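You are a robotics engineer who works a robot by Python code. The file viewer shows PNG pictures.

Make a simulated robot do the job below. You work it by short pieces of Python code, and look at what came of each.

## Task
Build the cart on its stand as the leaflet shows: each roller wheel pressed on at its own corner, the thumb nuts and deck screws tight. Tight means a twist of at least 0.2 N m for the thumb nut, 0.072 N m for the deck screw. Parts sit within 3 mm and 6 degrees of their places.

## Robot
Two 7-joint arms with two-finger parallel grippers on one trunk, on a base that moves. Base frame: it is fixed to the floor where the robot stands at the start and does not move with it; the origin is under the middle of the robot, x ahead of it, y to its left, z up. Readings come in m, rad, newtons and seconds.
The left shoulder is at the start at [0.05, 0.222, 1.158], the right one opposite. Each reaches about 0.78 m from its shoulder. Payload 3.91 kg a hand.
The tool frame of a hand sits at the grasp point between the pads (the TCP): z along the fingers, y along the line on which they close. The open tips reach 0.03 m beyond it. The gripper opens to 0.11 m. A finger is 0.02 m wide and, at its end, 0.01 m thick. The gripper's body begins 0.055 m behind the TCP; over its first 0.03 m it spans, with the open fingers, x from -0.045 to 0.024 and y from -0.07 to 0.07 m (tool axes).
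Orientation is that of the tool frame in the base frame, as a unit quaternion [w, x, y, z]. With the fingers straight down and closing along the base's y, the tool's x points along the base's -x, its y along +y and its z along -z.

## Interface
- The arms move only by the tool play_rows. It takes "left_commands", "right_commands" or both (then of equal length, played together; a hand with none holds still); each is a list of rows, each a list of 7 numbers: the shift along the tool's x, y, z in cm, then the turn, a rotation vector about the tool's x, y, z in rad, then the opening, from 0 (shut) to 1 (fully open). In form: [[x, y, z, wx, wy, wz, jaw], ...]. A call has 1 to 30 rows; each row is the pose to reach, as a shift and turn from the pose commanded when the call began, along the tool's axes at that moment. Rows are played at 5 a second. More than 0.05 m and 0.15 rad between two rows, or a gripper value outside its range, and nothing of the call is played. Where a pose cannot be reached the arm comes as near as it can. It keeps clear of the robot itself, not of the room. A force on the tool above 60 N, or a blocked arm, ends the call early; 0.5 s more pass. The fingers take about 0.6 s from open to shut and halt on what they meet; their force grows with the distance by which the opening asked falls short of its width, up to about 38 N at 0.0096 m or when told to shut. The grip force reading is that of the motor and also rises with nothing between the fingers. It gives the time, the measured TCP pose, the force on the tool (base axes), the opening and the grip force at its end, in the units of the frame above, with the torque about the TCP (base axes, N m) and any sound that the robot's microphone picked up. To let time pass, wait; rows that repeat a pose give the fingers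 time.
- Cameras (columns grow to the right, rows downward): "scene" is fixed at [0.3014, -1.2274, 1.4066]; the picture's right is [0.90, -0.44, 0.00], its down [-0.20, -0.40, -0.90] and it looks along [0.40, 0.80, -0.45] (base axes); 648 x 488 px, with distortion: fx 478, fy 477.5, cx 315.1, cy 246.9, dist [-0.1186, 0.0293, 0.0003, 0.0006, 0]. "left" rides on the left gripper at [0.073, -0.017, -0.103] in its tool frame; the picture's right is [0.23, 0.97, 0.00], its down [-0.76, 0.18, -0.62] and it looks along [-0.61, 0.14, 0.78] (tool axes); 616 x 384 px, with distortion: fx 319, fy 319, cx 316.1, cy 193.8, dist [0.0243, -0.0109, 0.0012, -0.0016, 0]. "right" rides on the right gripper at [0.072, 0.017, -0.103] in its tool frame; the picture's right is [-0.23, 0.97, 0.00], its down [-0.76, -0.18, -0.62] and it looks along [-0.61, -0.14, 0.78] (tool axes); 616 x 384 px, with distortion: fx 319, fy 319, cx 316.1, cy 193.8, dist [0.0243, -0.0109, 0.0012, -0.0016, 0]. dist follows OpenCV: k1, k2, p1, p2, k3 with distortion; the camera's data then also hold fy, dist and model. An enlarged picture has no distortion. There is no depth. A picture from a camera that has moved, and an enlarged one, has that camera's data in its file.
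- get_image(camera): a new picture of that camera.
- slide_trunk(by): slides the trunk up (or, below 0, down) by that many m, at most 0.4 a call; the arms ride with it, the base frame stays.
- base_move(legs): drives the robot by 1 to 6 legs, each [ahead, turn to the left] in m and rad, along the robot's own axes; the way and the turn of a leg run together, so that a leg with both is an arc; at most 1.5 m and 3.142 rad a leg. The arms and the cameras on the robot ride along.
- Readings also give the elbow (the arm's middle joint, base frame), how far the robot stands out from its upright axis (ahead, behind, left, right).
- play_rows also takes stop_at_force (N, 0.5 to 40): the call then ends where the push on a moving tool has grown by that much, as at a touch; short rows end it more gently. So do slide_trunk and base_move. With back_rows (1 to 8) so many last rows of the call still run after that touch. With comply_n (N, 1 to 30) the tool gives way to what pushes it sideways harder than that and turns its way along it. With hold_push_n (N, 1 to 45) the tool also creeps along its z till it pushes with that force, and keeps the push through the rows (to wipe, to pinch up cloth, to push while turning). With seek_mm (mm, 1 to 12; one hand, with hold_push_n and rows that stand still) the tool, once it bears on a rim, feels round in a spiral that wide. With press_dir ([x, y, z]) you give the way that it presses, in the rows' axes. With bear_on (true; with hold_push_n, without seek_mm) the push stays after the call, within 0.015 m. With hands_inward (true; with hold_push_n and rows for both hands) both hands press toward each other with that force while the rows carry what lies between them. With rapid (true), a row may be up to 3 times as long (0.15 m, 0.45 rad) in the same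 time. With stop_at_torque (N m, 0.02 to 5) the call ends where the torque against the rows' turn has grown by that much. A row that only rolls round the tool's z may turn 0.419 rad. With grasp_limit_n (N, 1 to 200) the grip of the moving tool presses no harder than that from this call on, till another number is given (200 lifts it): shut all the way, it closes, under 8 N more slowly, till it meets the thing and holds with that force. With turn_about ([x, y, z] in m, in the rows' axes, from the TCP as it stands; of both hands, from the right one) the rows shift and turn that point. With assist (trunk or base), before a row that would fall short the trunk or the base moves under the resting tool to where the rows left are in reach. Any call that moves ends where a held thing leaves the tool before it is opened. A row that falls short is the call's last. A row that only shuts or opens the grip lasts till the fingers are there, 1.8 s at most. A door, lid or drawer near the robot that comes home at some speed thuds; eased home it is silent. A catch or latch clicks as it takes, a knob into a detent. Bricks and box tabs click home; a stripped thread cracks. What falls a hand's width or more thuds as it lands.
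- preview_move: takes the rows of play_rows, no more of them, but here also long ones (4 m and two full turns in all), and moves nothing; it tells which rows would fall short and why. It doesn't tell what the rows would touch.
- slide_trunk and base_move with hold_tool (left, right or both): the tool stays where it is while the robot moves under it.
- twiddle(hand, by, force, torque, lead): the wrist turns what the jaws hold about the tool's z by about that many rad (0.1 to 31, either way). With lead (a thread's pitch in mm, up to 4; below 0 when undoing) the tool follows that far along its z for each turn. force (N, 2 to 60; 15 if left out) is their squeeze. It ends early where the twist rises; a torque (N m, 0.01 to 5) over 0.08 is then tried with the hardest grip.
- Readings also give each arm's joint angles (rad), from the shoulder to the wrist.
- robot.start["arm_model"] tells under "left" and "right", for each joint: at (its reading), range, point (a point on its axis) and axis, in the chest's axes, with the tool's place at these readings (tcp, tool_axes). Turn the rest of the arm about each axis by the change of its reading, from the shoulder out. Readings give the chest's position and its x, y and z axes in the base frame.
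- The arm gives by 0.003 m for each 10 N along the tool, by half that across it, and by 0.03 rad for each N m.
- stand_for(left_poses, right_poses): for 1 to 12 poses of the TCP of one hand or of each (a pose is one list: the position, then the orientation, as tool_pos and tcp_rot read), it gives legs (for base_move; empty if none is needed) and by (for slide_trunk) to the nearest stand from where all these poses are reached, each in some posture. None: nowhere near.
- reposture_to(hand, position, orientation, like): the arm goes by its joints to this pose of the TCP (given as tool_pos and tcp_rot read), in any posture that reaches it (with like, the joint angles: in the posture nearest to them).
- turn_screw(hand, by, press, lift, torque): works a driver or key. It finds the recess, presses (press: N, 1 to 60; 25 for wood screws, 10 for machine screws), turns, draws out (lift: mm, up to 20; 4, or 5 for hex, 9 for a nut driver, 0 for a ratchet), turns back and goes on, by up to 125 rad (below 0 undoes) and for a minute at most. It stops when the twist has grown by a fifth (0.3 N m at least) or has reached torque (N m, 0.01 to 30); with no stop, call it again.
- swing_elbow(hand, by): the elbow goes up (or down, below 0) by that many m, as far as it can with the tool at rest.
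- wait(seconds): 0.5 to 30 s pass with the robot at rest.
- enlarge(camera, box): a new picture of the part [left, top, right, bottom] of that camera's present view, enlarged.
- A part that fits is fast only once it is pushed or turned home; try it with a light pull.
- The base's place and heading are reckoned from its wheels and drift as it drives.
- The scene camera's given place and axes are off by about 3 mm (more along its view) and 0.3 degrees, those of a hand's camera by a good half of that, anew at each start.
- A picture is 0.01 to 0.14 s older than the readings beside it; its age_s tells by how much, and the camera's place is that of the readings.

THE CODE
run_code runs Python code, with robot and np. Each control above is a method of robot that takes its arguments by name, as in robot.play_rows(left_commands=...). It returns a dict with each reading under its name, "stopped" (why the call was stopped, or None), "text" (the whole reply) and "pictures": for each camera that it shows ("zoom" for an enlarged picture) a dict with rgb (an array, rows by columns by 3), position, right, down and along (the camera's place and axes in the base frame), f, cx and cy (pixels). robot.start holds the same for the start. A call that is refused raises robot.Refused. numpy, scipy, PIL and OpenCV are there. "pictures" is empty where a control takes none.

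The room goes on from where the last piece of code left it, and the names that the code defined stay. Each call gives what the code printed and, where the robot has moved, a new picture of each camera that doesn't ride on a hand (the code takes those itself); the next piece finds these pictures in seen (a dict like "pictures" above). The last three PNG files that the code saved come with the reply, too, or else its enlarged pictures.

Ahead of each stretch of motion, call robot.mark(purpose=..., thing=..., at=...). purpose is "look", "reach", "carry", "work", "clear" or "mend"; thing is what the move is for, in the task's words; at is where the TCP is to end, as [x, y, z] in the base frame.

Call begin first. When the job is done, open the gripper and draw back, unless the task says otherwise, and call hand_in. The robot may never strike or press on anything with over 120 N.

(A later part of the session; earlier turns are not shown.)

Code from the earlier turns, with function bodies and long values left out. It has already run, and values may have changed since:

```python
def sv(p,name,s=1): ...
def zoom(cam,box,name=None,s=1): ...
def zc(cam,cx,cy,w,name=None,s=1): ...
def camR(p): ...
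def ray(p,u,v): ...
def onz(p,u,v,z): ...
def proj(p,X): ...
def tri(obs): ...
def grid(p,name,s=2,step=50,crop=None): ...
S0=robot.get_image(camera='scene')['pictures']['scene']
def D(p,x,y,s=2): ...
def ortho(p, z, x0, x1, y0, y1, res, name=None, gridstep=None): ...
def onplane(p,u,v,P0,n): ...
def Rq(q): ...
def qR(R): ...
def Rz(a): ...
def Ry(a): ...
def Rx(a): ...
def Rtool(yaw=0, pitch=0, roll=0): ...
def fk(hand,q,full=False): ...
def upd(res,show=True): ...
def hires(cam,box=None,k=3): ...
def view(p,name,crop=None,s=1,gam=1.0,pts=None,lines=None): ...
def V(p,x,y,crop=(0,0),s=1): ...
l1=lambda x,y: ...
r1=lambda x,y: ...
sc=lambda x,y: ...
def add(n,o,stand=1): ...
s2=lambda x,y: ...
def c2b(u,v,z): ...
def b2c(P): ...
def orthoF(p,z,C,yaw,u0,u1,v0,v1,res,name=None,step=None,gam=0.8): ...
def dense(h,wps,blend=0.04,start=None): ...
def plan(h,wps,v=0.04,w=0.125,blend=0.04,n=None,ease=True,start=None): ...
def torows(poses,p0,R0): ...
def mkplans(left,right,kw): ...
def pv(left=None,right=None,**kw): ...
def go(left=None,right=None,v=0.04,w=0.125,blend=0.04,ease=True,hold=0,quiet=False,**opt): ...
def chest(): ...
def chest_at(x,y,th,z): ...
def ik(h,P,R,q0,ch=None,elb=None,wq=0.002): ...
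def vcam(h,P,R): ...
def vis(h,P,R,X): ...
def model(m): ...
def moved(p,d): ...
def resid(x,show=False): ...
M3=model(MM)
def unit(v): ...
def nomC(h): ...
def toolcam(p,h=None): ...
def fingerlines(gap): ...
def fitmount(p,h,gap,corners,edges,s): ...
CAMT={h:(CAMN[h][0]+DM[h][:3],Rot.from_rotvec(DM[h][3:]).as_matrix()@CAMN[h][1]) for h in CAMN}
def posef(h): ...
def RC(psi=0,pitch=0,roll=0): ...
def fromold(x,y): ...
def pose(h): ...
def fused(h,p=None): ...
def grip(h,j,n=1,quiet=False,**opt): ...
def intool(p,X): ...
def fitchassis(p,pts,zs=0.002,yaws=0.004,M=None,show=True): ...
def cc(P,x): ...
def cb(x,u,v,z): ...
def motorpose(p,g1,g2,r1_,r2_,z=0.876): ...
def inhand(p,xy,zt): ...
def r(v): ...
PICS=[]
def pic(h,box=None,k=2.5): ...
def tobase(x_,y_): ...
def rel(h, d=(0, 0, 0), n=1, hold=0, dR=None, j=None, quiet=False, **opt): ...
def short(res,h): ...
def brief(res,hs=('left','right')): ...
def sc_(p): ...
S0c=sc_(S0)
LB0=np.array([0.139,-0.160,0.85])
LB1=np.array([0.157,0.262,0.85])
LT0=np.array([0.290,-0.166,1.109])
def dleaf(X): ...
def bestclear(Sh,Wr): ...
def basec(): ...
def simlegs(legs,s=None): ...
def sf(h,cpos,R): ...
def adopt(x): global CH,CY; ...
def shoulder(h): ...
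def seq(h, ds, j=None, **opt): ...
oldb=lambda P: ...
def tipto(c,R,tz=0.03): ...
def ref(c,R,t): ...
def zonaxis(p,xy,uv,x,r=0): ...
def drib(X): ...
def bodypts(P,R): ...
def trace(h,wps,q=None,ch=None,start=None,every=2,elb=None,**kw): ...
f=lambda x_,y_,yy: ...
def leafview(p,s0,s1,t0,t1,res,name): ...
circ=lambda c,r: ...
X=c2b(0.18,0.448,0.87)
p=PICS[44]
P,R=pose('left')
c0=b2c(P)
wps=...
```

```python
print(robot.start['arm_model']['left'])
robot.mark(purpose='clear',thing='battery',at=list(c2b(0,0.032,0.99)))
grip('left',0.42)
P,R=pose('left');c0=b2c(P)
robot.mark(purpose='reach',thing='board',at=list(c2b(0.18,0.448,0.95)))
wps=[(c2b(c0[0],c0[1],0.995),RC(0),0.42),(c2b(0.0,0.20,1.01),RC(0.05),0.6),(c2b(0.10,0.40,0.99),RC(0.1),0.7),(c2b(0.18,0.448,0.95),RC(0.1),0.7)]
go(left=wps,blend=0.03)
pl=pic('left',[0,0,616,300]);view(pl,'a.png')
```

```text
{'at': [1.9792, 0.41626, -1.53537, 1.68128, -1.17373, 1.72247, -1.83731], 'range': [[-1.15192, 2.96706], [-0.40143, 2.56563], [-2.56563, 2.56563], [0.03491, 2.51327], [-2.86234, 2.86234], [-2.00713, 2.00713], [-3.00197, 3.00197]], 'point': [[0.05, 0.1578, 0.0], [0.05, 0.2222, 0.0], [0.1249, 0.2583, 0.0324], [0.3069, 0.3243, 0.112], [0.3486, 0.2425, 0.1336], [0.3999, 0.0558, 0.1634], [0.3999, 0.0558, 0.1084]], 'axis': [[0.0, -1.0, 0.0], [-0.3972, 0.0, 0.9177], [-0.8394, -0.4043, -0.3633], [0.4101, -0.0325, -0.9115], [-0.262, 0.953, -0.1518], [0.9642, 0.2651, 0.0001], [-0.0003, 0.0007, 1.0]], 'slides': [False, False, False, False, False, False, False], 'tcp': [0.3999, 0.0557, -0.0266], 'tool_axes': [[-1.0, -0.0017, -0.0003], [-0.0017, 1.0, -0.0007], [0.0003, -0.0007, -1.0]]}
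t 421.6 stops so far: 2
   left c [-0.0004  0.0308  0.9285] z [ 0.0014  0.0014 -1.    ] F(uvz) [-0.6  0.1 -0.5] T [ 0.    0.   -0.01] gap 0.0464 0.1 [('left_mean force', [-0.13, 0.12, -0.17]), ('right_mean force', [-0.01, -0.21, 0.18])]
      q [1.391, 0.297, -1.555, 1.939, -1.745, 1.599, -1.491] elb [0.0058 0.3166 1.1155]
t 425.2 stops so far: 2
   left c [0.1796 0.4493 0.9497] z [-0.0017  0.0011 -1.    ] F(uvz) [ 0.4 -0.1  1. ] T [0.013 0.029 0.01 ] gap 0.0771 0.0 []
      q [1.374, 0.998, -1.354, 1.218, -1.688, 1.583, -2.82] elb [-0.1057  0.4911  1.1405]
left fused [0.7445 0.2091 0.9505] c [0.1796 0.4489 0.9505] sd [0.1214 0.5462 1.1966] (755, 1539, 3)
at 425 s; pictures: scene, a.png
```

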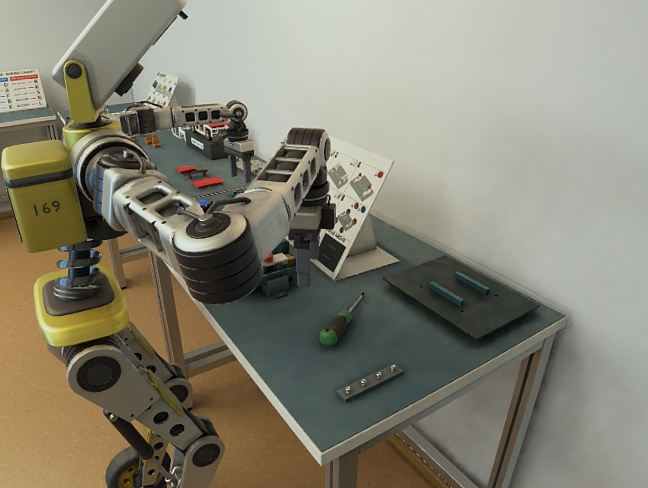

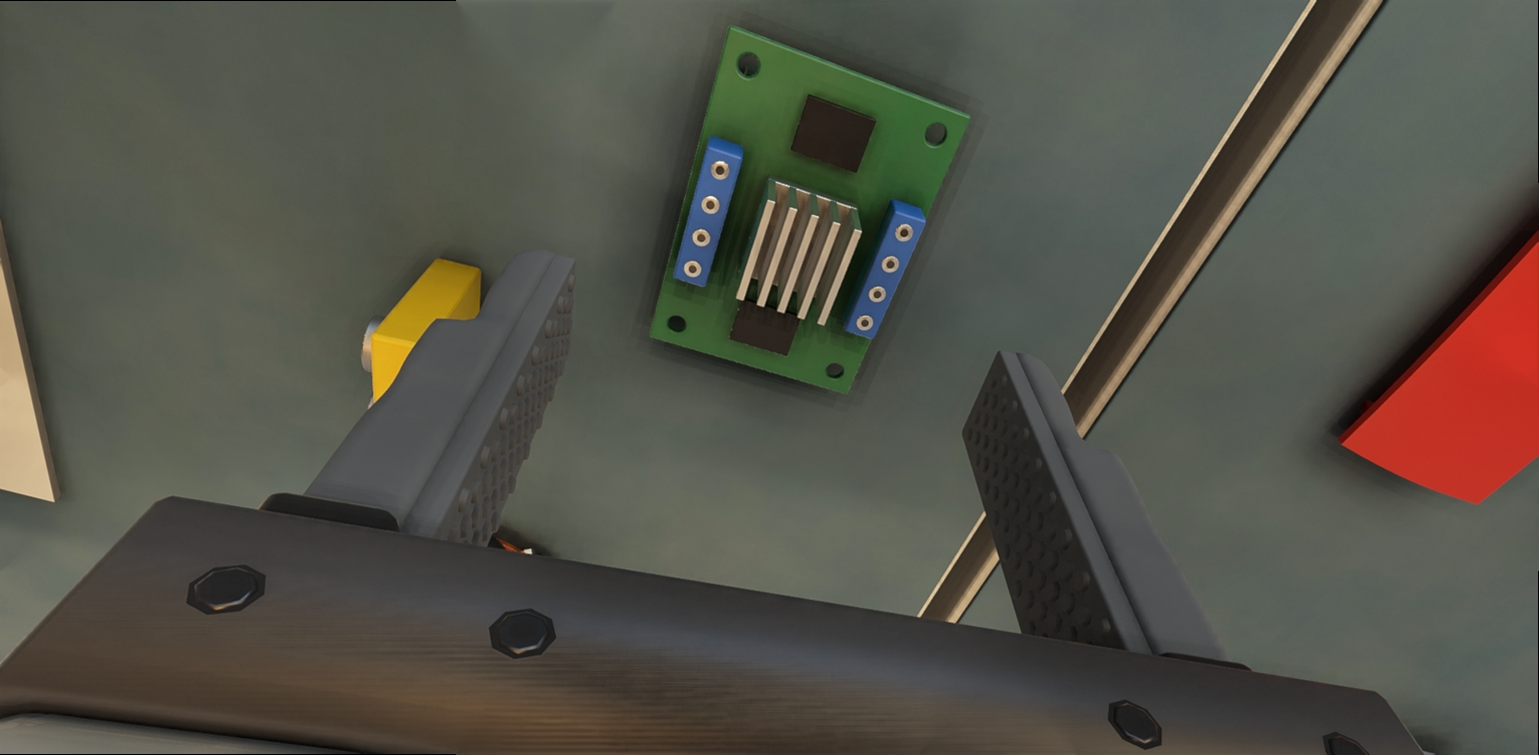

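```python
zb=pic('left',[240,0,400,170],6);view(zb,'a.png')
BOARDPIC=pl
```

```text
left fused [0.7445 0.2091 0.9505] c [0.1796 0.4489 0.9505] sd [0.1214 0.5462 1.1966] (1022, 964, 3)
at 425 s; pictures: a.png
```

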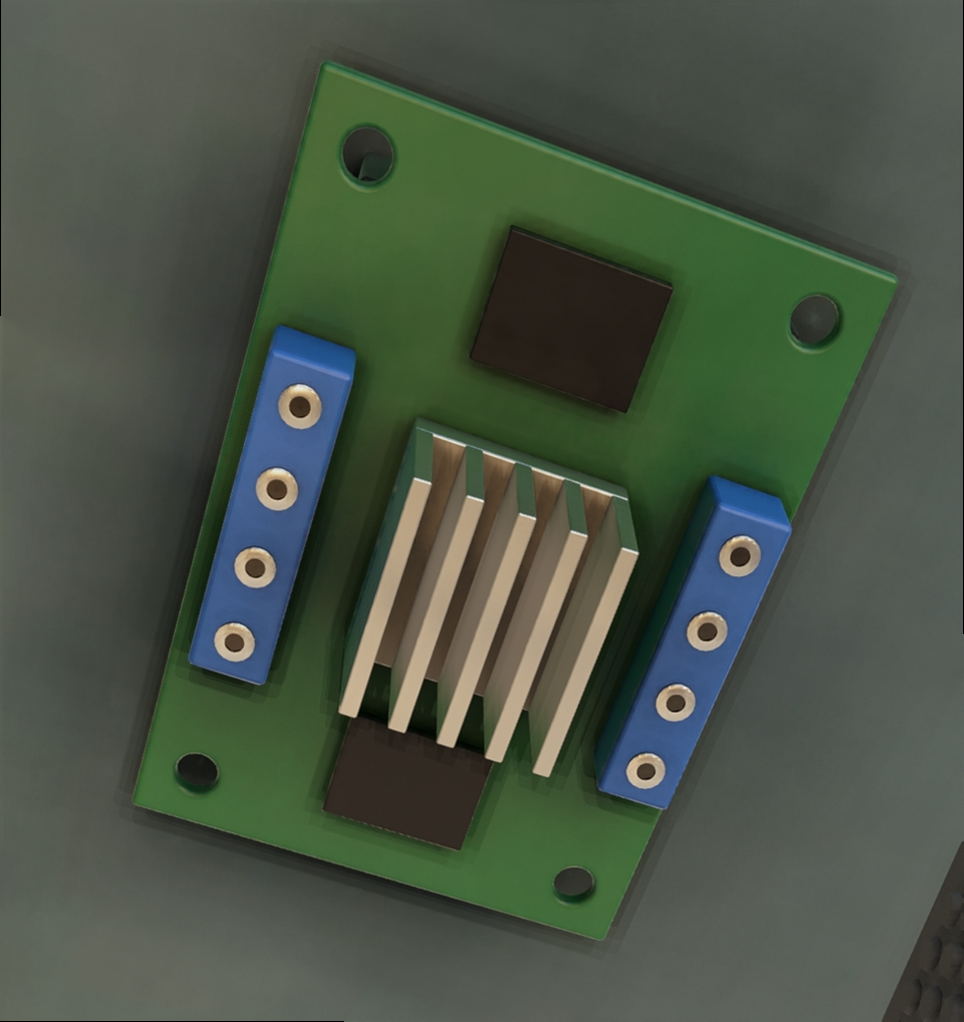

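```python
holes=[(368,155),(814.5,320),(574,885),(197,772)]
corn=[(323,62),(899,279),(604,940),(133,805)]
for z in (0.858,0.860,0.862,0.864):
    H=np.array([b2c(onz(zb,*h,z)) for h in holes]);print(z,H.mean(0).round(4),np.linalg.norm(H-np.roll(H,-1,0),axis=1).round(4))
def rectfit(p,pts,z):
    H=np.array([b2c(onz(p,*h,z)) for h in pts]);return H
z=0.860
H=rectfit(zb,holes,z);print(H.round(4));C=rectfit(zb,corn,z);print(C.round(4))
hsb=[(416,420),(626,487)]
print('hs base near',rectfit(zb,hsb,z).round(4))
hst=[(413,479),(639,553),(548,777),(339,713)]
for zz in (0.874,0.876,0.878,0.88,0.882): print(zz,rectfit(zb,hst,zz).round(4).tolist(),rectfit(zb,hst,zz).mean(0).round(4))
tm=[(300,406),(234,642),(740,555),(645,771)]
for zz in (0.866,0.868,0.87,0.872): print(zz,rectfit(zb,tm,zz).round(4).tolist(),rectfit(zb,tm,zz).mean(0).round(4))
```

```text
0.858 [0.1804 0.4521 0.858 ] [0.0451 0.0659 0.0452 0.0658]
0.86 [0.1796 0.4518 0.86  ] [0.0446 0.0653 0.0448 0.0652]
0.862 [0.1789 0.4516 0.862 ] [0.0442 0.0646 0.0443 0.0645]
0.864 [0.1782 0.4513 0.864 ] [0.0437 0.0639 0.0439 0.0638]
[[0.1471 0.4294 0.86  ]
 [0.147  0.474  0.86  ]
 [0.2122 0.4744 0.86  ]
 [0.2123 0.4296 0.86  ]]
[[0.1413 0.4234 0.86  ]
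 [0.141  0.48   0.86  ]
 [0.218  0.4804 0.86  ]
 [0.2186 0.4238 0.86  ]]
hs base near [[0.1681 0.4408 0.86  ]
 [0.1676 0.4629 0.86  ]]
0.874 [[0.1691, 0.4411, 0.874], [0.1688, 0.4637, 0.874], [0.1937, 0.4637, 0.874], [0.1939, 0.4413, 0.874]] [0.1814 0.4524 0.874 ]
0.876 [[0.1685, 0.4409, 0.876], [0.1682, 0.4633, 0.876], [0.1928, 0.4633, 0.876], [0.1929, 0.4411, 0.876]] [0.1806 0.4521 0.876 ]
0.878 [[0.1678, 0.4407, 0.878], [0.1675, 0.4628, 0.878], [0.1919, 0.4629, 0.878], [0.192, 0.4409, 0.878]] [0.1798 0.4518 0.878 ]
0.88 [[0.1671, 0.4405, 0.88], [0.1669, 0.4624, 0.88], [0.1909, 0.4624, 0.88], [0.1911, 0.4407, 0.88]] [0.179  0.4515 0.88  ]
0.882 [[0.1665, 0.4404, 0.882], [0.1662, 0.462, 0.882], [0.19, 0.462, 0.882], [0.1901, 0.4405, 0.882]] [0.1782 0.4512 0.882 ]
0.866 [[0.1686, 0.4295, 0.866], [0.1936, 0.4295, 0.866], [0.1684, 0.475, 0.866], [0.1935, 0.4751, 0.866]] [0.181  0.4523 0.866 ]
0.868 [[0.168, 0.4294, 0.868], [0.1927, 0.4295, 0.868], [0.1678, 0.4745, 0.868], [0.1926, 0.4745, 0.868]] [0.1803 0.452  0.868 ]
0.87 [[0.1674, 0.4294, 0.87], [0.1918, 0.4294, 0.87], [0.1672, 0.474, 0.87], [0.1917, 0.474, 0.87]] [0.1795 0.4517 0.87  ]
0.872 [[0.1668, 0.4293, 0.872], [0.1909, 0.4294, 0.872], [0.1665, 0.4734, 0.872], [0.1908, 0.4735, 0.872]] [0.1787 0.4514 0.872 ]
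at 425 s; pictures: none, as the robot has not moved
```

```python
robot.mark(purpose='reach',thing='board',at=list(c2b(0.1786,0.4515,0.904)))
go(left=[(c2b(0.1786,0.4513,0.925),RC(0.003),0.36),(c2b(0.1786,0.4513,0.9045),RC(0.003),0.32)],v=0.02,w=0.06,blend=0.005)
pl=pic('left',[0,0,616,250]);view(pl,'a.png')
```

```text
t 426.2 stops so far: 2
   left c [0.1774 0.4514 0.9031] z [-0.0003  0.0013 -1.    ] F(uvz) [ 0.   0.  -0.3] T [ 0.01  -0.001  0.04 ] gap 0.0348 0.1 []
      q [1.288, 0.988, -1.374, 1.192, -1.7, 1.477, -2.929] elb [-0.106   0.4885  1.1259]
left fused [0.7422 0.211  0.9038] c [0.1776 0.4511 0.9038] sd [0.3646 0.5636 0.936 ] (629, 1539, 3)
at 426 s; pictures: scene, a.png
```

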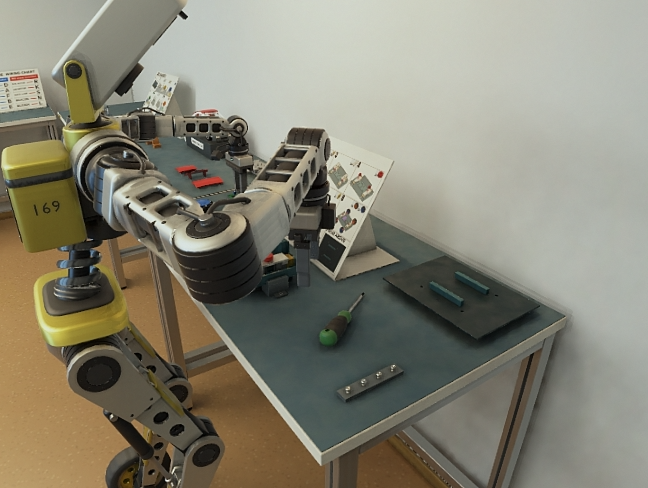

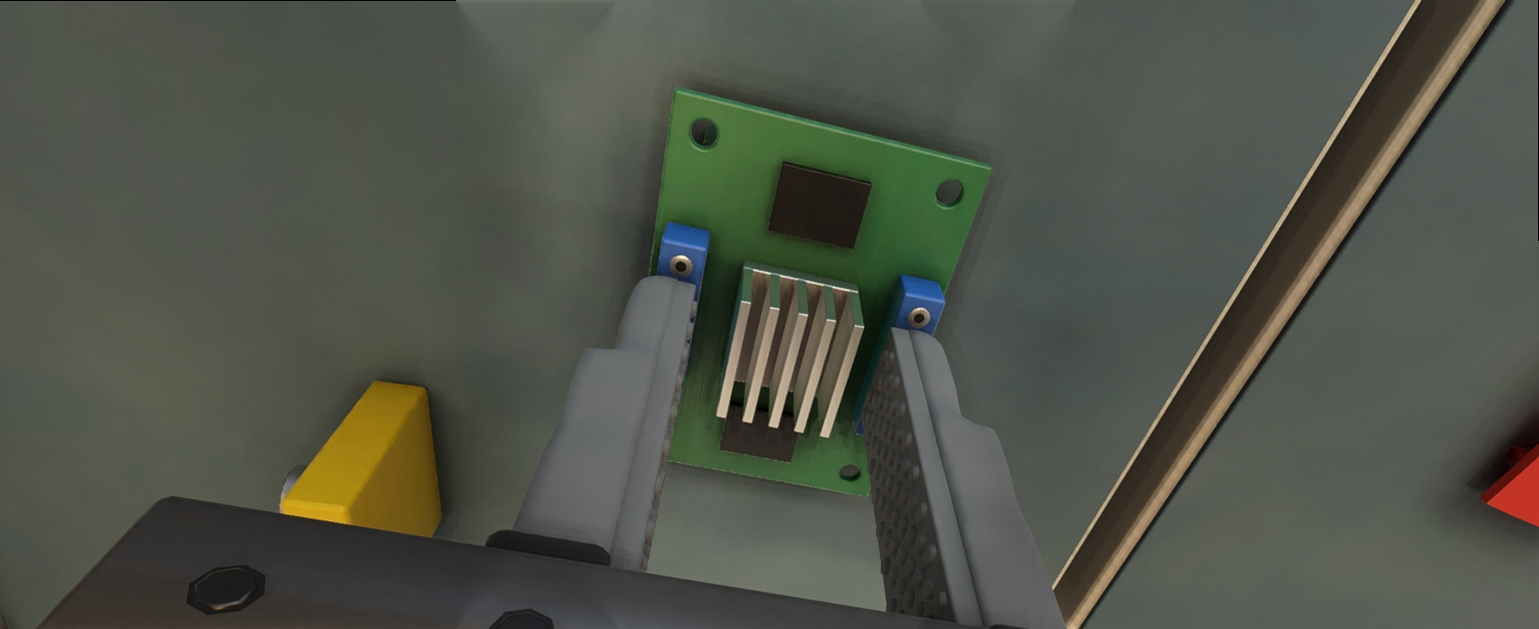

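```python
SENS1=pl
for a,b in [((704,132),(368,155)),((949,192),(814.5,320)),((849,472),(574,885)),((742,301),(413,479)),((864,327),(639,553)),((680,265),(300,406)),((918,318),(740,555))]:
    r=tri([pl,zb],[a,b]);print(r if not isinstance(r,tuple) else (b2c(r[0]).round(4),r[1:]))
grip('left',0.0)
zb2=pic('left',[240,20,420,220],5);view(zb2,'a.png')
```

```text
Traceback (most recent call last):
  File "code123", line 3, in <module>
    r=tri([pl,zb],[a,b]);print(r if not isinstance(r,tuple) else (b2c(r[0]).round(4),r[1:]))
TypeError: tri() takes 1 positional argument but 2 were given
at 426 s; pictures: none, as the robot has not moved
```

```python
for a,b in [((704,132),(368,155)),((949,192),(814.5,320)),((849,472),(574,885)),((742,301),(413,479)),((864,327),(639,553)),((680,265),(300,406)),((918,318),(740,555))]:
    try:
        r=tri([(pl,*a),(zb,*b)])
    except Exception as e:
        r=tri([(pl,a),(zb,b)])
    print((b2c(r[0]).round(4),r[1:]) if isinstance(r,tuple) else b2c(r).round(4))
grip('left',0.0)
zb2=pic('left',[240,20,420,220],5);view(zb2,'a.png')
```

```text
(array([0.1481, 0.4293, 0.8542]), ([0.29, 0.29],))
(array([0.1485, 0.4762, 0.852 ]), ([0.15, 0.15],))
(array([0.2132, 0.4748, 0.8581]), ([0.03, 0.03],))
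(array([0.1692, 0.4411, 0.8739]), ([0.02, 0.02],))
(array([0.1685, 0.4636, 0.875 ]), ([0.06, 0.06],))
(array([0.1683, 0.4292, 0.8667]), ([0.22, 0.22],))
(array([0.168 , 0.4748, 0.8673]), ([0.05, 0.05],))
t 426.8 stops so far: 2
   left c [0.1781 0.4515 0.9039] z [ 0.0008  0.0022 -1.    ] F(uvz) [-0.6 -0.5  0. ] T [-0.012 -0.019  0.02 ] gap 0.0208 38.0 [('left_mean force', [-0.42, 0.18, 0.08]), ('right_mean force', [0.25, -0.25, 0.14])]
      q [1.288, 0.988, -1.374, 1.194, -1.7, 1.477, -2.927] elb [-0.1055  0.4892  1.1231]
left fused [0.7426 0.2115 0.9041] c [0.178  0.4515 0.9041] sd [0.35   0.3539 0.5363] (1002, 902, 3)
at 427 s; pictures: scene, a.png
```

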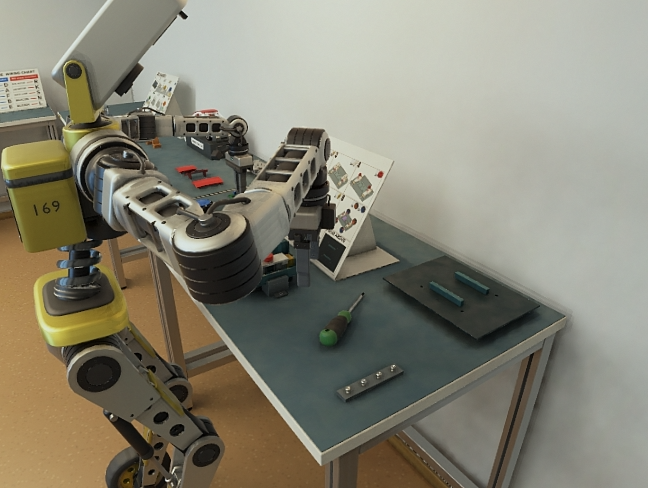

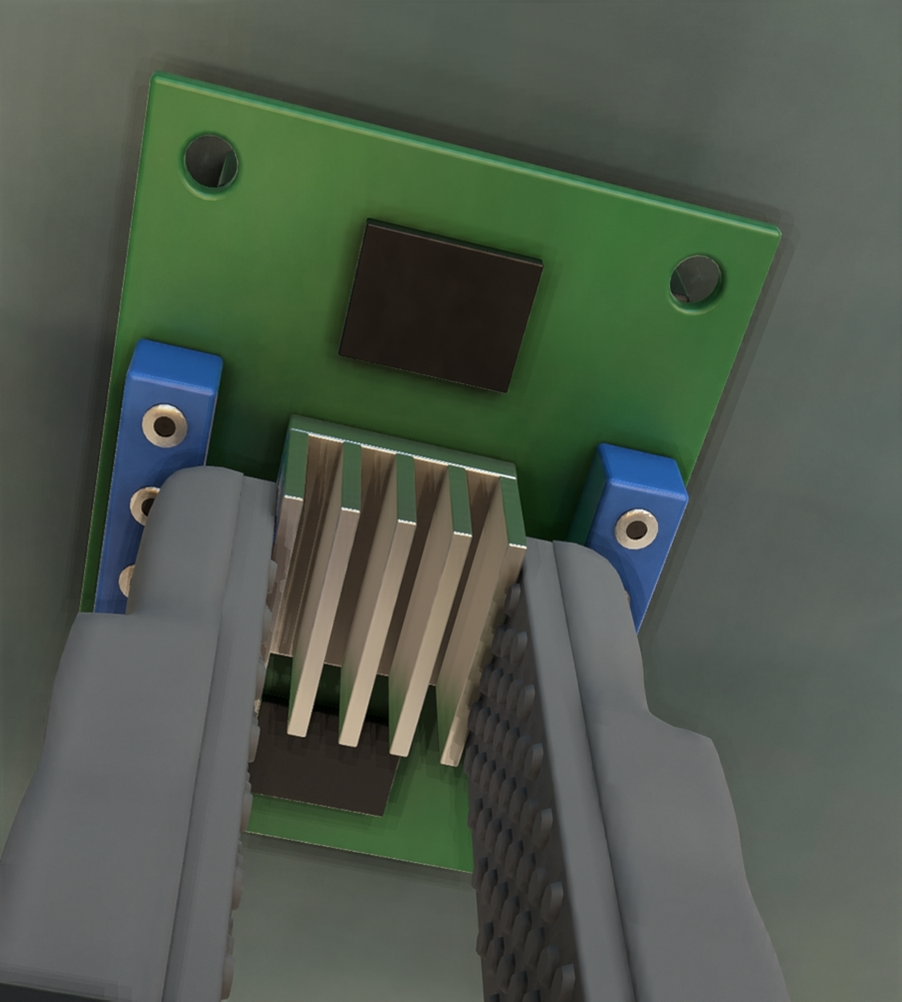

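```python
for zt in (0.020,0.022,0.024,0.026,0.028,0.03):
    A=np.array([inhand(zb2,xy,zt) for xy in [(286,497),(525,547),(457,766),(288,734),(306,737)]]);print(zt,A[:,:2].round(4).tolist())
for zt in (0.038,0.040,0.042,0.044,0.046,0.048):
    A=np.array([inhand(zb2,xy,zt) for xy in [(210.5,163),(696,283),(154,73),(781,232),(292,417),(515,463)]]);print(zt,A[:,:2].round(4).tolist(),np.linalg.norm(A[0]-A[1]).round(4))
for zt in (0.028,0.03,0.032):
    print(zt,[inhand(zb2,xy,zt).round(4) for xy in [(276,482),(524,538)]])
```

```text
0.02 [[0.0132, -0.0111], [0.0133, 0.0096], [-0.0099, 0.0097], [-0.01, -0.0064], [-0.0099, -0.0047]]
0.022 [[0.0123, -0.011], [0.0124, 0.01], [-0.0112, 0.0101], [-0.0113, -0.0063], [-0.0113, -0.0046]]
0.024 [[0.0113, -0.0109], [0.0114, 0.0104], [-0.0126, 0.0106], [-0.0126, -0.0061], [-0.0126, -0.0044]]
0.026 [[0.0104, -0.0108], [0.0105, 0.0108], [-0.0139, 0.011], [-0.014, -0.0059], [-0.0139, -0.0042]]
0.028 [[0.0094, -0.0108], [0.0095, 0.0113], [-0.0152, 0.0114], [-0.0153, -0.0058], [-0.0152, -0.004]]
0.03 [[0.0084, -0.0107], [0.0085, 0.0117], [-0.0166, 0.0118], [-0.0166, -0.0056], [-0.0166, -0.0038]]
0.038 [[0.0328, -0.0222], [0.0326, 0.0208], [0.0386, -0.0278], [0.0384, 0.0264], [0.0126, -0.0113], [0.0129, 0.01]] 0.043
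0.04 [[0.0323, -0.0223], [0.032, 0.0213], [0.0381, -0.0279], [0.0379, 0.027], [0.0117, -0.0112], [0.012, 0.0104]] 0.0436
0.042 [[0.0317, -0.0224], [0.0315, 0.0219], [0.0376, -0.0281], [0.0374, 0.0276], [0.0109, -0.0111], [0.0112, 0.0108]] 0.0442
0.044 [[0.0311, -0.0224], [0.0309, 0.0224], [0.0372, -0.0282], [0.0369, 0.0282], [0.01, -0.0111], [0.0104, 0.0111]] 0.0448
0.046 [[0.0306, -0.0225], [0.0304, 0.0229], [0.0367, -0.0284], [0.0364, 0.0289], [0.0092, -0.011], [0.0095, 0.0115]] 0.0454
0.048 [[0.03, -0.0226], [0.0298, 0.0235], [0.0362, -0.0286], [0.036, 0.0295], [0.0084, -0.0109], [0.0087, 0.0119]] 0.0461
0.028 [array([ 0.0106, -0.0119,  0.028 ]), array([0.0103, 0.0109, 0.028 ])]
0.03 [array([ 0.0097, -0.0118,  0.03  ]), array([0.0094, 0.0113, 0.03  ])]
0.032 [array([ 0.0087, -0.0117,  0.032 ]), array([0.0085, 0.0118, 0.032 ])]
at 427 s; pictures: none, as the robot has not moved
```

```python
brdT=np.array([-0.0003,-0.0002,0.0415])
tgt=ref(c2b(-0.0004,-0.0276,0.907),RC(0),brdT);print(b2c(tgt))
robot.mark(purpose='carry',thing='board',at=list(ref(c2b(-0.0004,-0.0276,0.8946),RC(0),brdT)))
P,R=pose('left');c0=b2c(P);ct=b2c(tgt)
wps=[(c2b(c0[0],c0[1],0.97),RC(0.0),0),(c2b(0.07,0.37,1.01),RC(0.0),0),(c2b(0.0,0.18,1.02),RC(0),0),(c2b(ct[0],ct[1],1.015),RC(0),0),(tgt,RC(0),0)]
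go(left=wps,blend=0.03)
pl=pic('left',[0,0,616,250]);view(pl,'a.png')
```

```text
[ 0.6158 -0.2837  0.9485]
t 432.1 left hand out of reach, approached as far as the arm can: row 3 (row 3: the arm is stretched; short by 0.041 m and 0.0 rad) | stops so far: 2
   left c [ 0.242  -0.0022  1.0175] z [ 0.0023  0.0024 -1.    ] F(uvz) [-1.6  0.3  0.5] T [0.014 0.039 0.02 ] gap 0.0208 37.7 []
      q [1.639, -0.361, -1.468, 0.164, -1.641, 1.648, -2.595] elb [-0.0135  0.1248  1.1845]
left fused [ 0.8543 -0.2327  1.0175] c [ 0.242  -0.002   1.0175] sd [0.1063 0.6697 0.3948] (629, 1539, 3)
at 432 s; pictures: scene, a.png
```

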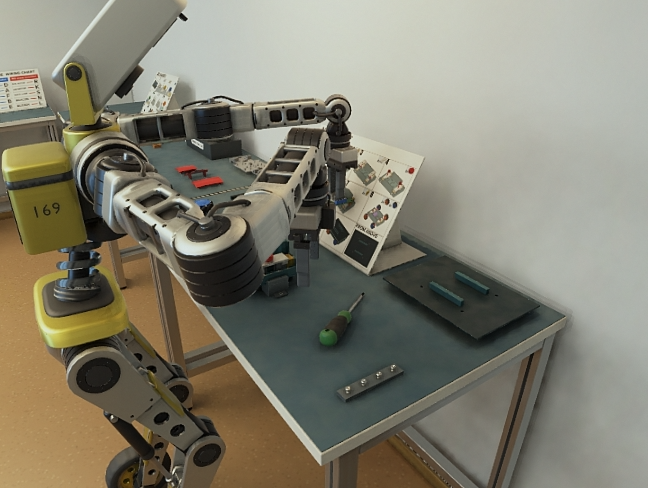

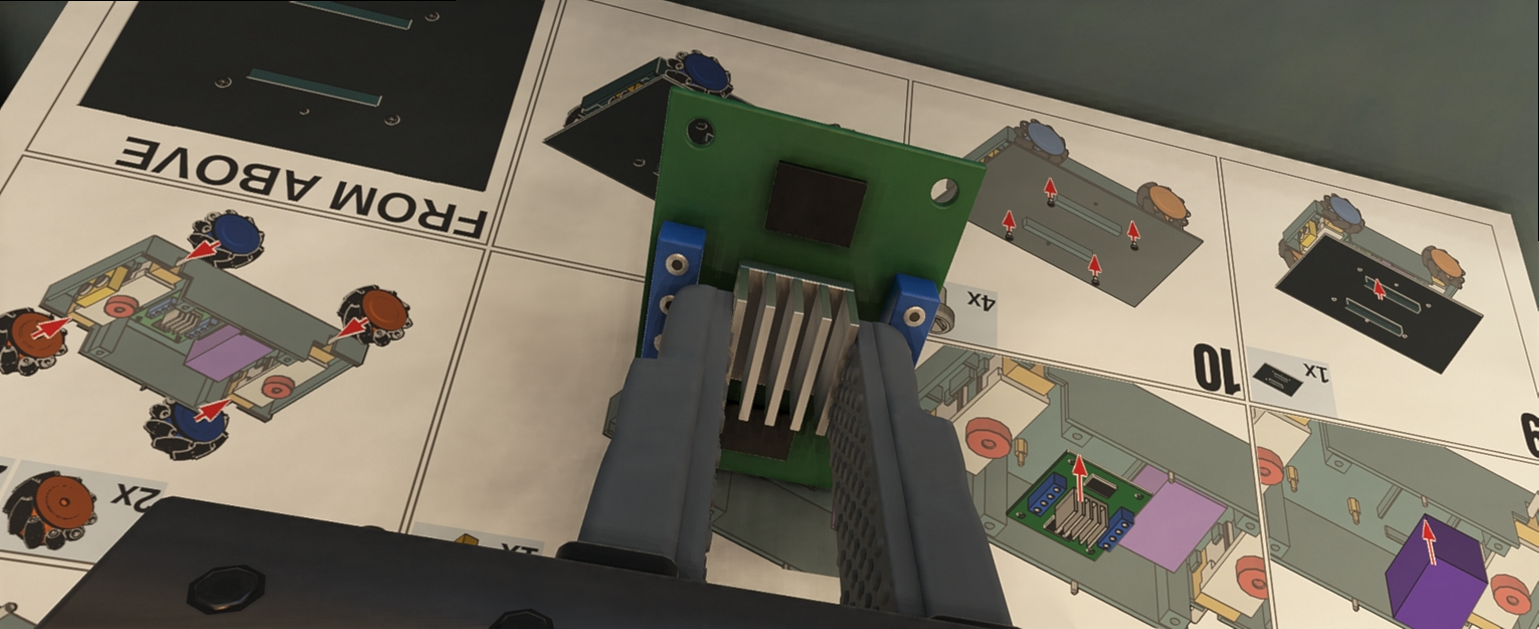

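```python
zs_=sc_(hires('scene',[280,100,600,350],4));view(zs_,'a.png')
view(S0,'b.png',crop=(200,100,520,350),s=3)
```

```text
at 432 s; pictures: a.png, b.png
```

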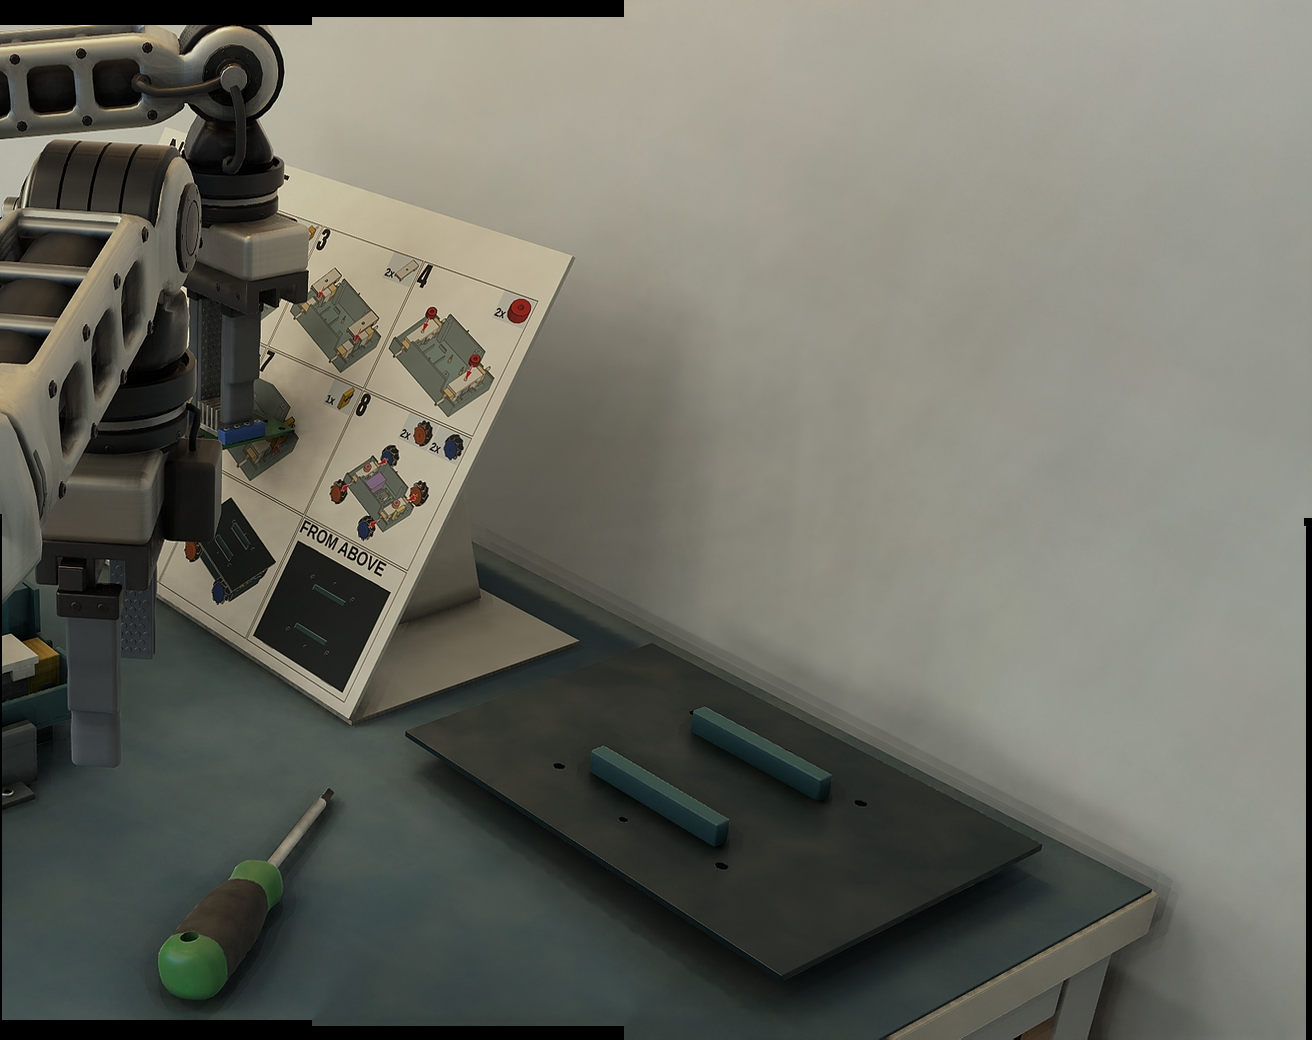

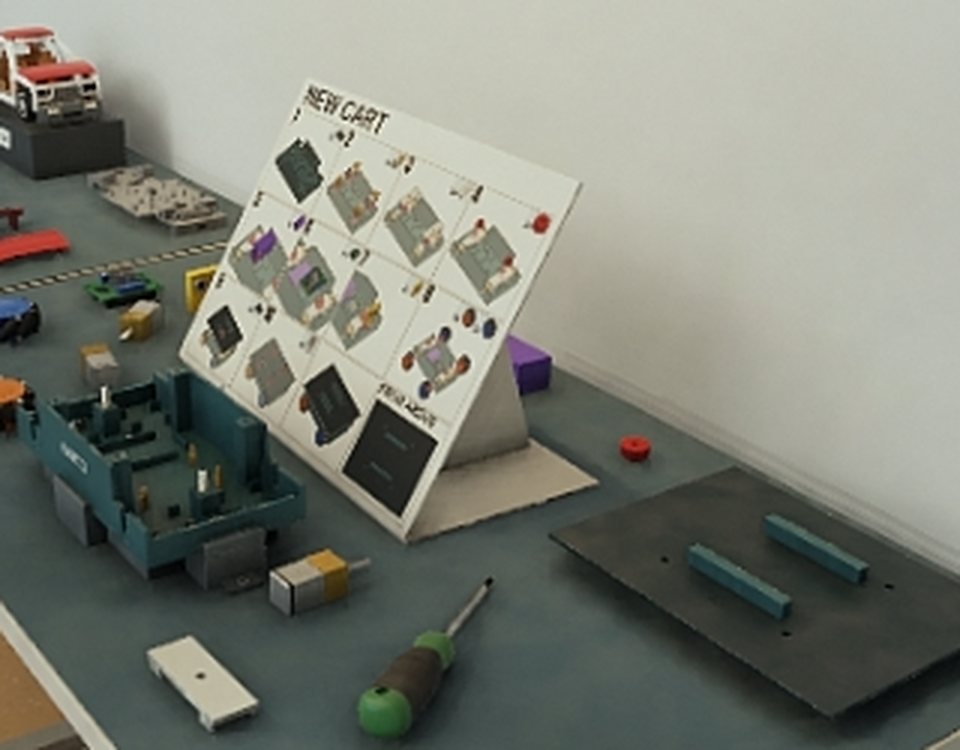

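```python
print(LB0,LB1,LT0)
for n,xy in dict(frontR=(352,724),backR=(579,643),ribback=(481,599)).items(): print('now',n,b2c(onz(zs_,*xy,0.851)).round(4))
for n,xy in dict(frontR=(407,543),backR=(598,485),frontL=(180,357)).items(): print('old',n,b2c(onz(S0c,200+(xy[0]+.5)/3-.5,100+(xy[1]+.5)/3-.5,0.851)).round(4))
print('now front edge',b2c(onz(zs_,158,598,0.851)).round(4))
print('top R now',b2c(onz(zs_,574,257,1.11)).round(4),'top L now',b2c(onz(zs_,164,128,1.11)).round(4))
print('top R old',b2c(onz(S0c,200+582/3,100+183/3,1.11)).round(4),'top L old',b2c(onz(S0c,200+307/3,100+79/3,1.11)).round(4))
print('hand: bottom edge',[b2c(onz(pl,*xy,0.855)).round(4) for xy in [(1510,213),(660,2)]])
for n,xy in dict(d1=(405,735),d2=(651,643),d3=(1041,846),d4=(784,976)).items(): print('deck',n,b2c(onz(zs_,*xy,0.872)).round(4))
```

```text
[ 0.139 -0.16   0.85 ] [0.157 0.262 0.85 ] [ 0.29  -0.166  1.109]
now frontR [ 0.2122 -0.1853  0.851 ]
now backR [ 0.4019 -0.1833  0.851 ]
now ribback [ 0.393  -0.0996  0.851 ]
old frontR [ 0.1335 -0.1596  0.851 ]
old backR [ 0.3202 -0.1691  0.851 ]
old frontL [0.1547 0.2634 0.851 ]
now front edge [0.2099 0.0223 0.851 ]
top R now [ 0.3696 -0.1751  1.11  ] top L now [0.3662 0.2517 1.11  ]
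top R old [ 0.2884 -0.1598  1.11  ] top L old [0.306  0.2593 1.11  ]
hand: bottom edge [array([0.2071, 0.2377, 0.855 ]), array([ 0.2124, -0.0458,  0.855 ])]
deck d1 [ 0.2057 -0.2398  0.872 ]
deck d2 [ 0.4085 -0.2361  0.872 ]
deck d3 [ 0.4062 -0.5065  0.872 ]
deck d4 [ 0.2086 -0.5066  0.872 ]
at 432 s; pictures: none, as the robot has not moved
```

```python
LEAF0=dict(frontR=np.array([0.1335,-0.1596]),frontL=np.array([0.1547,0.2634]))
LB0o,LB1o,LT0o=LB0.copy(),LB1.copy(),LT0.copy()
LB0=np.array([0.212,-0.185,0.85]);LB1=np.array([0.207,0.238,0.85]);LT0=np.array([0.365,-0.183,1.109])
A=np.array([inhand(pl,xy,0.0415) for xy in [(700.5,132),(944,191)]]);print(A.round(4))
```

```text
[[ 0.0318 -0.0223  0.0415]
 [ 0.0318  0.0216  0.0415]]
at 432 s; pictures: none, as the robot has not moved
```

```python
_go=go
def check(left=None,right=None,minleaf=0.02,**kw):
    P,n=mkplans(left,right,{k:kw[k] for k in ('v','w','blend','ease') if k in kw})
    ok=True
    for h in P:
        T=np.array([b2c(p) for p,R,j in P[h]])
        pts=[np.vstack([bodypts(p,R),[b2c(p+R@[0,0,0.03])],[b2c(p+R@(CAMT[h][0]*[1.1,1.1,1.08]))]]) for p,R,j in P[h]]
        dl=np.array([dleaf(a).min() for a in pts]);lo=min(a[:,2].min() for a in pts)
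        print(h,'end c',T[-1].round(4),'box',T.min(0).round(3),T.max(0).round(3),'leaf min %.3f (row %d) lowest %.3f'%(dl.min(),dl.argmin(),lo),len(T),'rows')
        if dl.min()<minleaf and dl.argmin()>0: ok=False
        if lo<0.8505 or T[:,0].max()>0.42: ok=False
    idx=np.unique(np.linspace(0,n-1,min(n,30)).round().astype(int))
    r=robot.preview_move(**{h+'_commands':torows([P[h][i] for i in idx],*pose(h)) for h in P})
    if 'every row is in reach' not in r['text'] or 'short' in r['text']: print(r['text']);ok=False
    return ok
def go(left=None,right=None,minleaf=0.02,force=False,**kw):
    if not check(left,right,minleaf,**kw) and not force: raise RuntimeError('path check failed')
    return _go(left=left,right=right,**kw)
for d in (0,-1,-2,1): print(d,robot.preview_move(left_commands=[[d,0,0,0,0,0,0]])['text'])
tgt=ref((-0.0004,-0.0276,0.907),RC(0),brdT);ct=b2c(tgt);print(ct)
wps=[(c2b(0.18,-0.004,1.02),RC(0),0),(c2b(ct[0],ct[1],1.015),RC(0),0),(tgt,RC(0),0)]
print(check(left=wps,blend=0.02));trace('left',wps,blend=0.02)
```

```text
0 every row is in reach
-1 left hand would fall short: row 1 (row 1: the arm is stretched; short by 0.01 m and 0.0 rad; no clear posture reaches the last pose from here; it does with the base 0.1 m ahead and 0.0 to the left; it does with the tool turned by [0.052, -0.524, 0.0] rad about the base axes; with assist the robot looks for a place from which the rows are in reach)
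-2 left hand would fall short: row 1 (row 1: the arm is stretched; short by 0.02 m and 0.0 rad; no clear posture reaches the last pose from here; it does with the base 0.1 m ahead and 0.0 to the left; it does with the tool turned by [0.052, -0.524, 0.0] rad about the base axes; with assist the robot looks for a place from which the rows are in reach)
1 every row is in reach
[-0.0007 -0.0274  0.9485]
left end c [-0.0007 -0.0274  0.9485] box [-0.001 -0.027  0.948] [ 0.22  -0.003  1.02 ] leaf min 0.061 (row 0) lowest 0.918 9 rows
True
0 [ 0.22  -0.003  1.018] q [ 1.61 -0.14 -1.46  0.65 -1.63  1.67 -2.33] err 0.000 elb [0.01 0.19 1.18] leaf: fore 0.174 body 0.066 cam 0.202 rib 0.030 lowz 1.073 maxu 0.265
2 [ 0.141 -0.009  1.019] q [ 1.58  0.05 -1.44  1.22 -1.61  1.7  -1.96] err 0.000 elb [0.01 0.25 1.17] leaf: fore 0.242 body 0.134 cam 0.271 rib 0.076 lowz 1.074 maxu 0.186
4 [ 0.063 -0.019  1.017] q [ 1.56  0.1  -1.43  1.56 -1.58  1.72 -1.67] err 0.000 elb [0.01 0.26 1.17] leaf: fore 0.308 body 0.201 cam 0.337 rib 0.151 lowz 1.072 maxu 0.108
6 [-0.001 -0.027  0.992] q [ 1.51  0.09 -1.46  1.78 -1.61  1.68 -1.45] err 0.000 elb [0.01 0.26 1.15] leaf: fore 0.319 body 0.243 cam 0.379 rib 0.214 lowz 1.047 maxu 0.044
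8 [-0.001 -0.027  0.948] q [ 1.44  0.1  -1.54  1.77 -1.69  1.62 -1.46] err 0.000 elb [0.01 0.26 1.13] leaf: fore 0.310 body 0.220 cam 0.357 rib 0.214 lowz 1.004 maxu 0.044
at 432 s; pictures: scene
```

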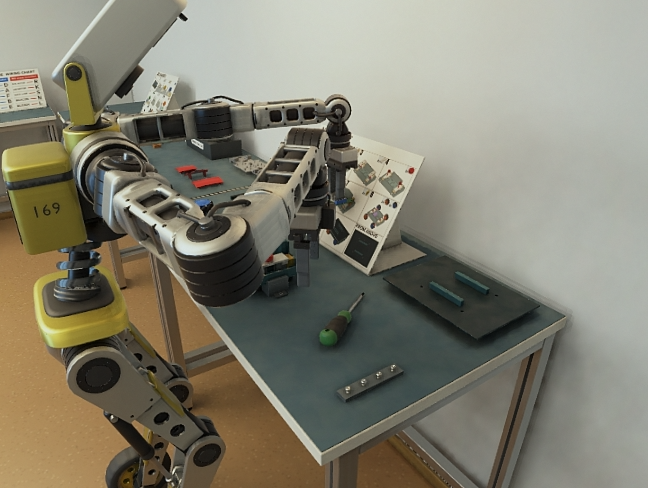

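```python
robot.mark(purpose='mend',thing='board',at=list(c2b(ct[0],ct[1],1.015)))
go(left=[(c2b(0.18,-0.004,1.02),RC(0),0),(c2b(ct[0],ct[1],1.012),RC(0),0)],blend=0.02,v=0.035)
robot.mark(purpose='carry',thing='board',at=list(ref((-0.0004,-0.0276,0.8946),RC(0),brdT)))
go(left=[(tgt,RC(0),0)],v=0.022)
pl=pic('left',[0,0,616,250]);view(pl,'a.png')
```

```text
left end c [-0.0007 -0.0274  1.012 ] box [-0.001 -0.027  1.012] [ 0.224 -0.003  1.019] leaf min 0.058 (row 0) lowest 0.982 9 rows
t 434.4 stops so far: 2
   left c [-0.0011 -0.0294  1.0142] z [ 0.0034 -0.0021 -1.    ] F(uvz) [-0.5 -0.1 -0.4] T [-0.019  0.012 -0.03 ] gap 0.0208 38.4 []
      q [1.546, 0.082, -1.421, 1.77, -1.569, 1.719, -1.445] elb [0.0126 0.2575 1.1629]
left end c [-0.0007 -0.0274  0.9485] box [-0.001 -0.029  0.948] [-0.001 -0.027  0.992] leaf min 0.220 (row 2) lowest 0.918 3 rows
t 435.4 stops so far: 2
   left c [-0.001  -0.027   0.9463] z [-0.0056  0.0039 -1.    ] F(uvz) [-0.5  0.5  0. ] T [-0.008  0.021  0.01 ] gap 0.0208 37.7 []
      q [1.436, 0.099, -1.539, 1.77, -1.691, 1.618, -1.466] elb [0.0138 0.2606 1.1286]
left fused [ 0.6152 -0.283   0.9468] c [-0.0011 -0.0267  0.9468] sd [0.3554 0.4027 0.7781] (629, 1539, 3)
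at 435 s; pictures: scene, a.png
```

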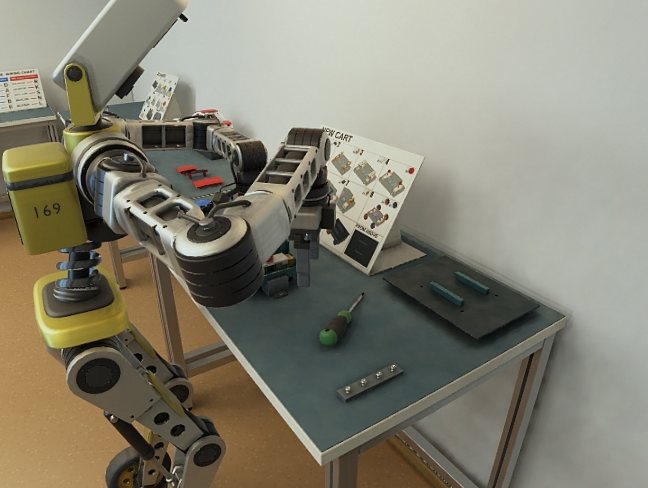

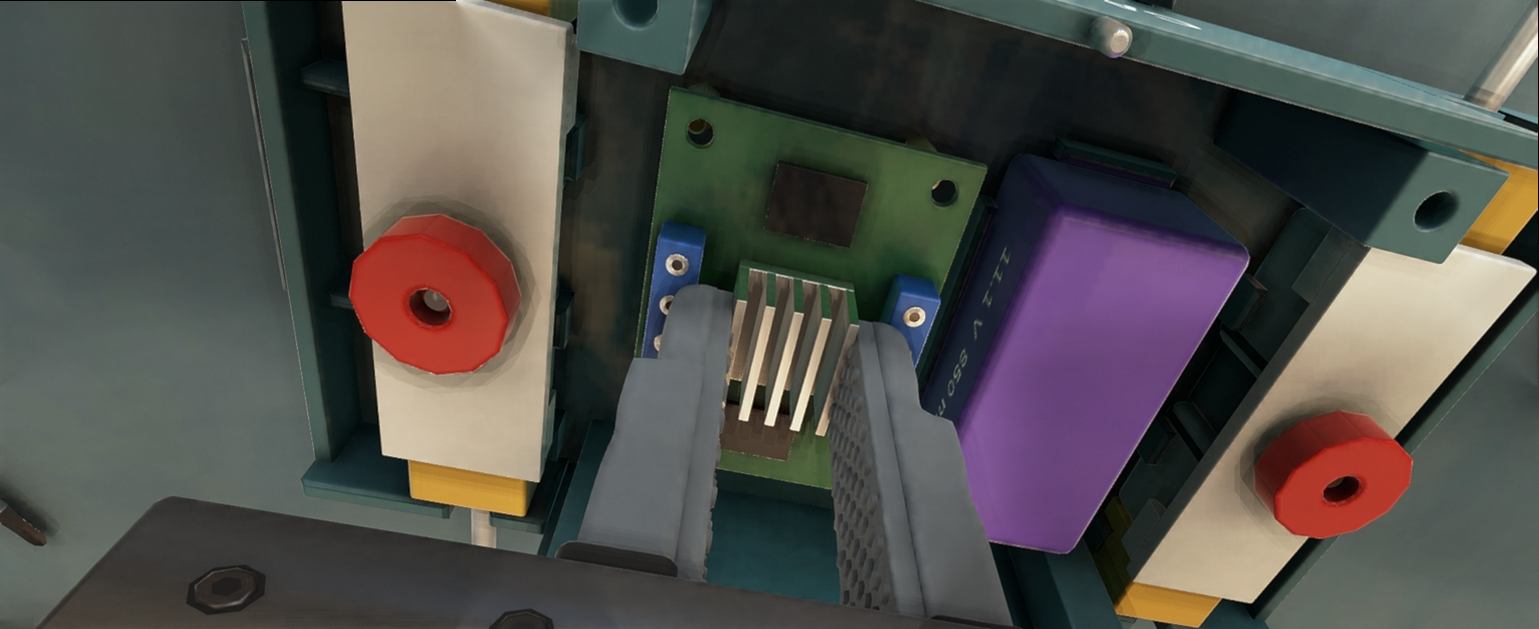

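```python
x=fitchassis(pl,{'postNL':(1436,210),'postNR':(635,4),'pinN':(1116,38),(0,0.088,0.9265):(1341,490),(0,-0.088,0.9265):(431,306)})
for xy in [(700.5,132),(944,191)]:
    t=inhand(pl,xy,0.0415);print(t.round(4),cc(pl['P']+pl['R']@t,x).round(4))
print(M3['soNR'],M3['soNL'])
zb=pic('left',[255,20,405,110],6)
view(zb,'a.png',gam=0.6,pts=[cb(x,*M3['soNR']),cb(x,*M3['soNL'])])
```

```text
chassis offset (u,v,z) mm [-0.6324 -0.1271 -1.6438] yaw -0.0020 res [-0.5 -0.6  0.1 -2.   0.1  2.9  1.3 -1.6 -0.8  0.7 -0.8 -0.5]
[ 0.0318 -0.0223  0.0415] [-0.0325 -0.0487  0.907 ]
[0.0318 0.0216 0.0415] [-0.0325 -0.0048  0.9072]
[-0.032  -0.0499  0.9001] [-0.032  -0.0057  0.9001]
left fused [ 0.6152 -0.283   0.9468] c [-0.0011 -0.0267  0.9468] sd [0.3554 0.4027 0.7781] (541, 901, 3)
at 435 s; pictures: a.png
```

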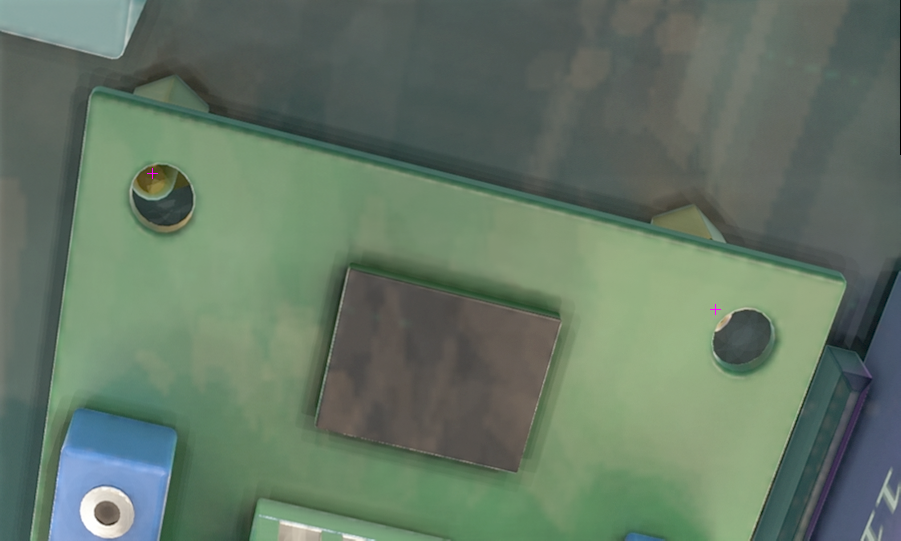

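```python
ds=[(0.0004,-0.0006,-0.001)]+[(0.0004,-0.0006,-0.001-0.002*i) for i in range(1,9)]
res=seq('left',ds,stop_at_force=6)
pl=pic('left',[200,0,500,200],4);view(pl,'a.png',gam=0.7)
print(cc(pl['P'],x))
```

```text
t 437.6 stops so far: 2
   left c [-0.0002 -0.0271  0.9336] z [-0.0004  0.0014 -1.    ] F(uvz) [1.7 0.7 4.2] T [ 0.111 -0.092 -0.04 ] gap 0.0208 37.7 []
left fused [ 0.6156 -0.2834  0.9342] c [-0.0008 -0.0271  0.9342] sd [0.8914 0.3518 0.971 ] (802, 1202, 3)
[-0.0001 -0.027   0.9359]
at 438 s; pictures: scene, a.png
```

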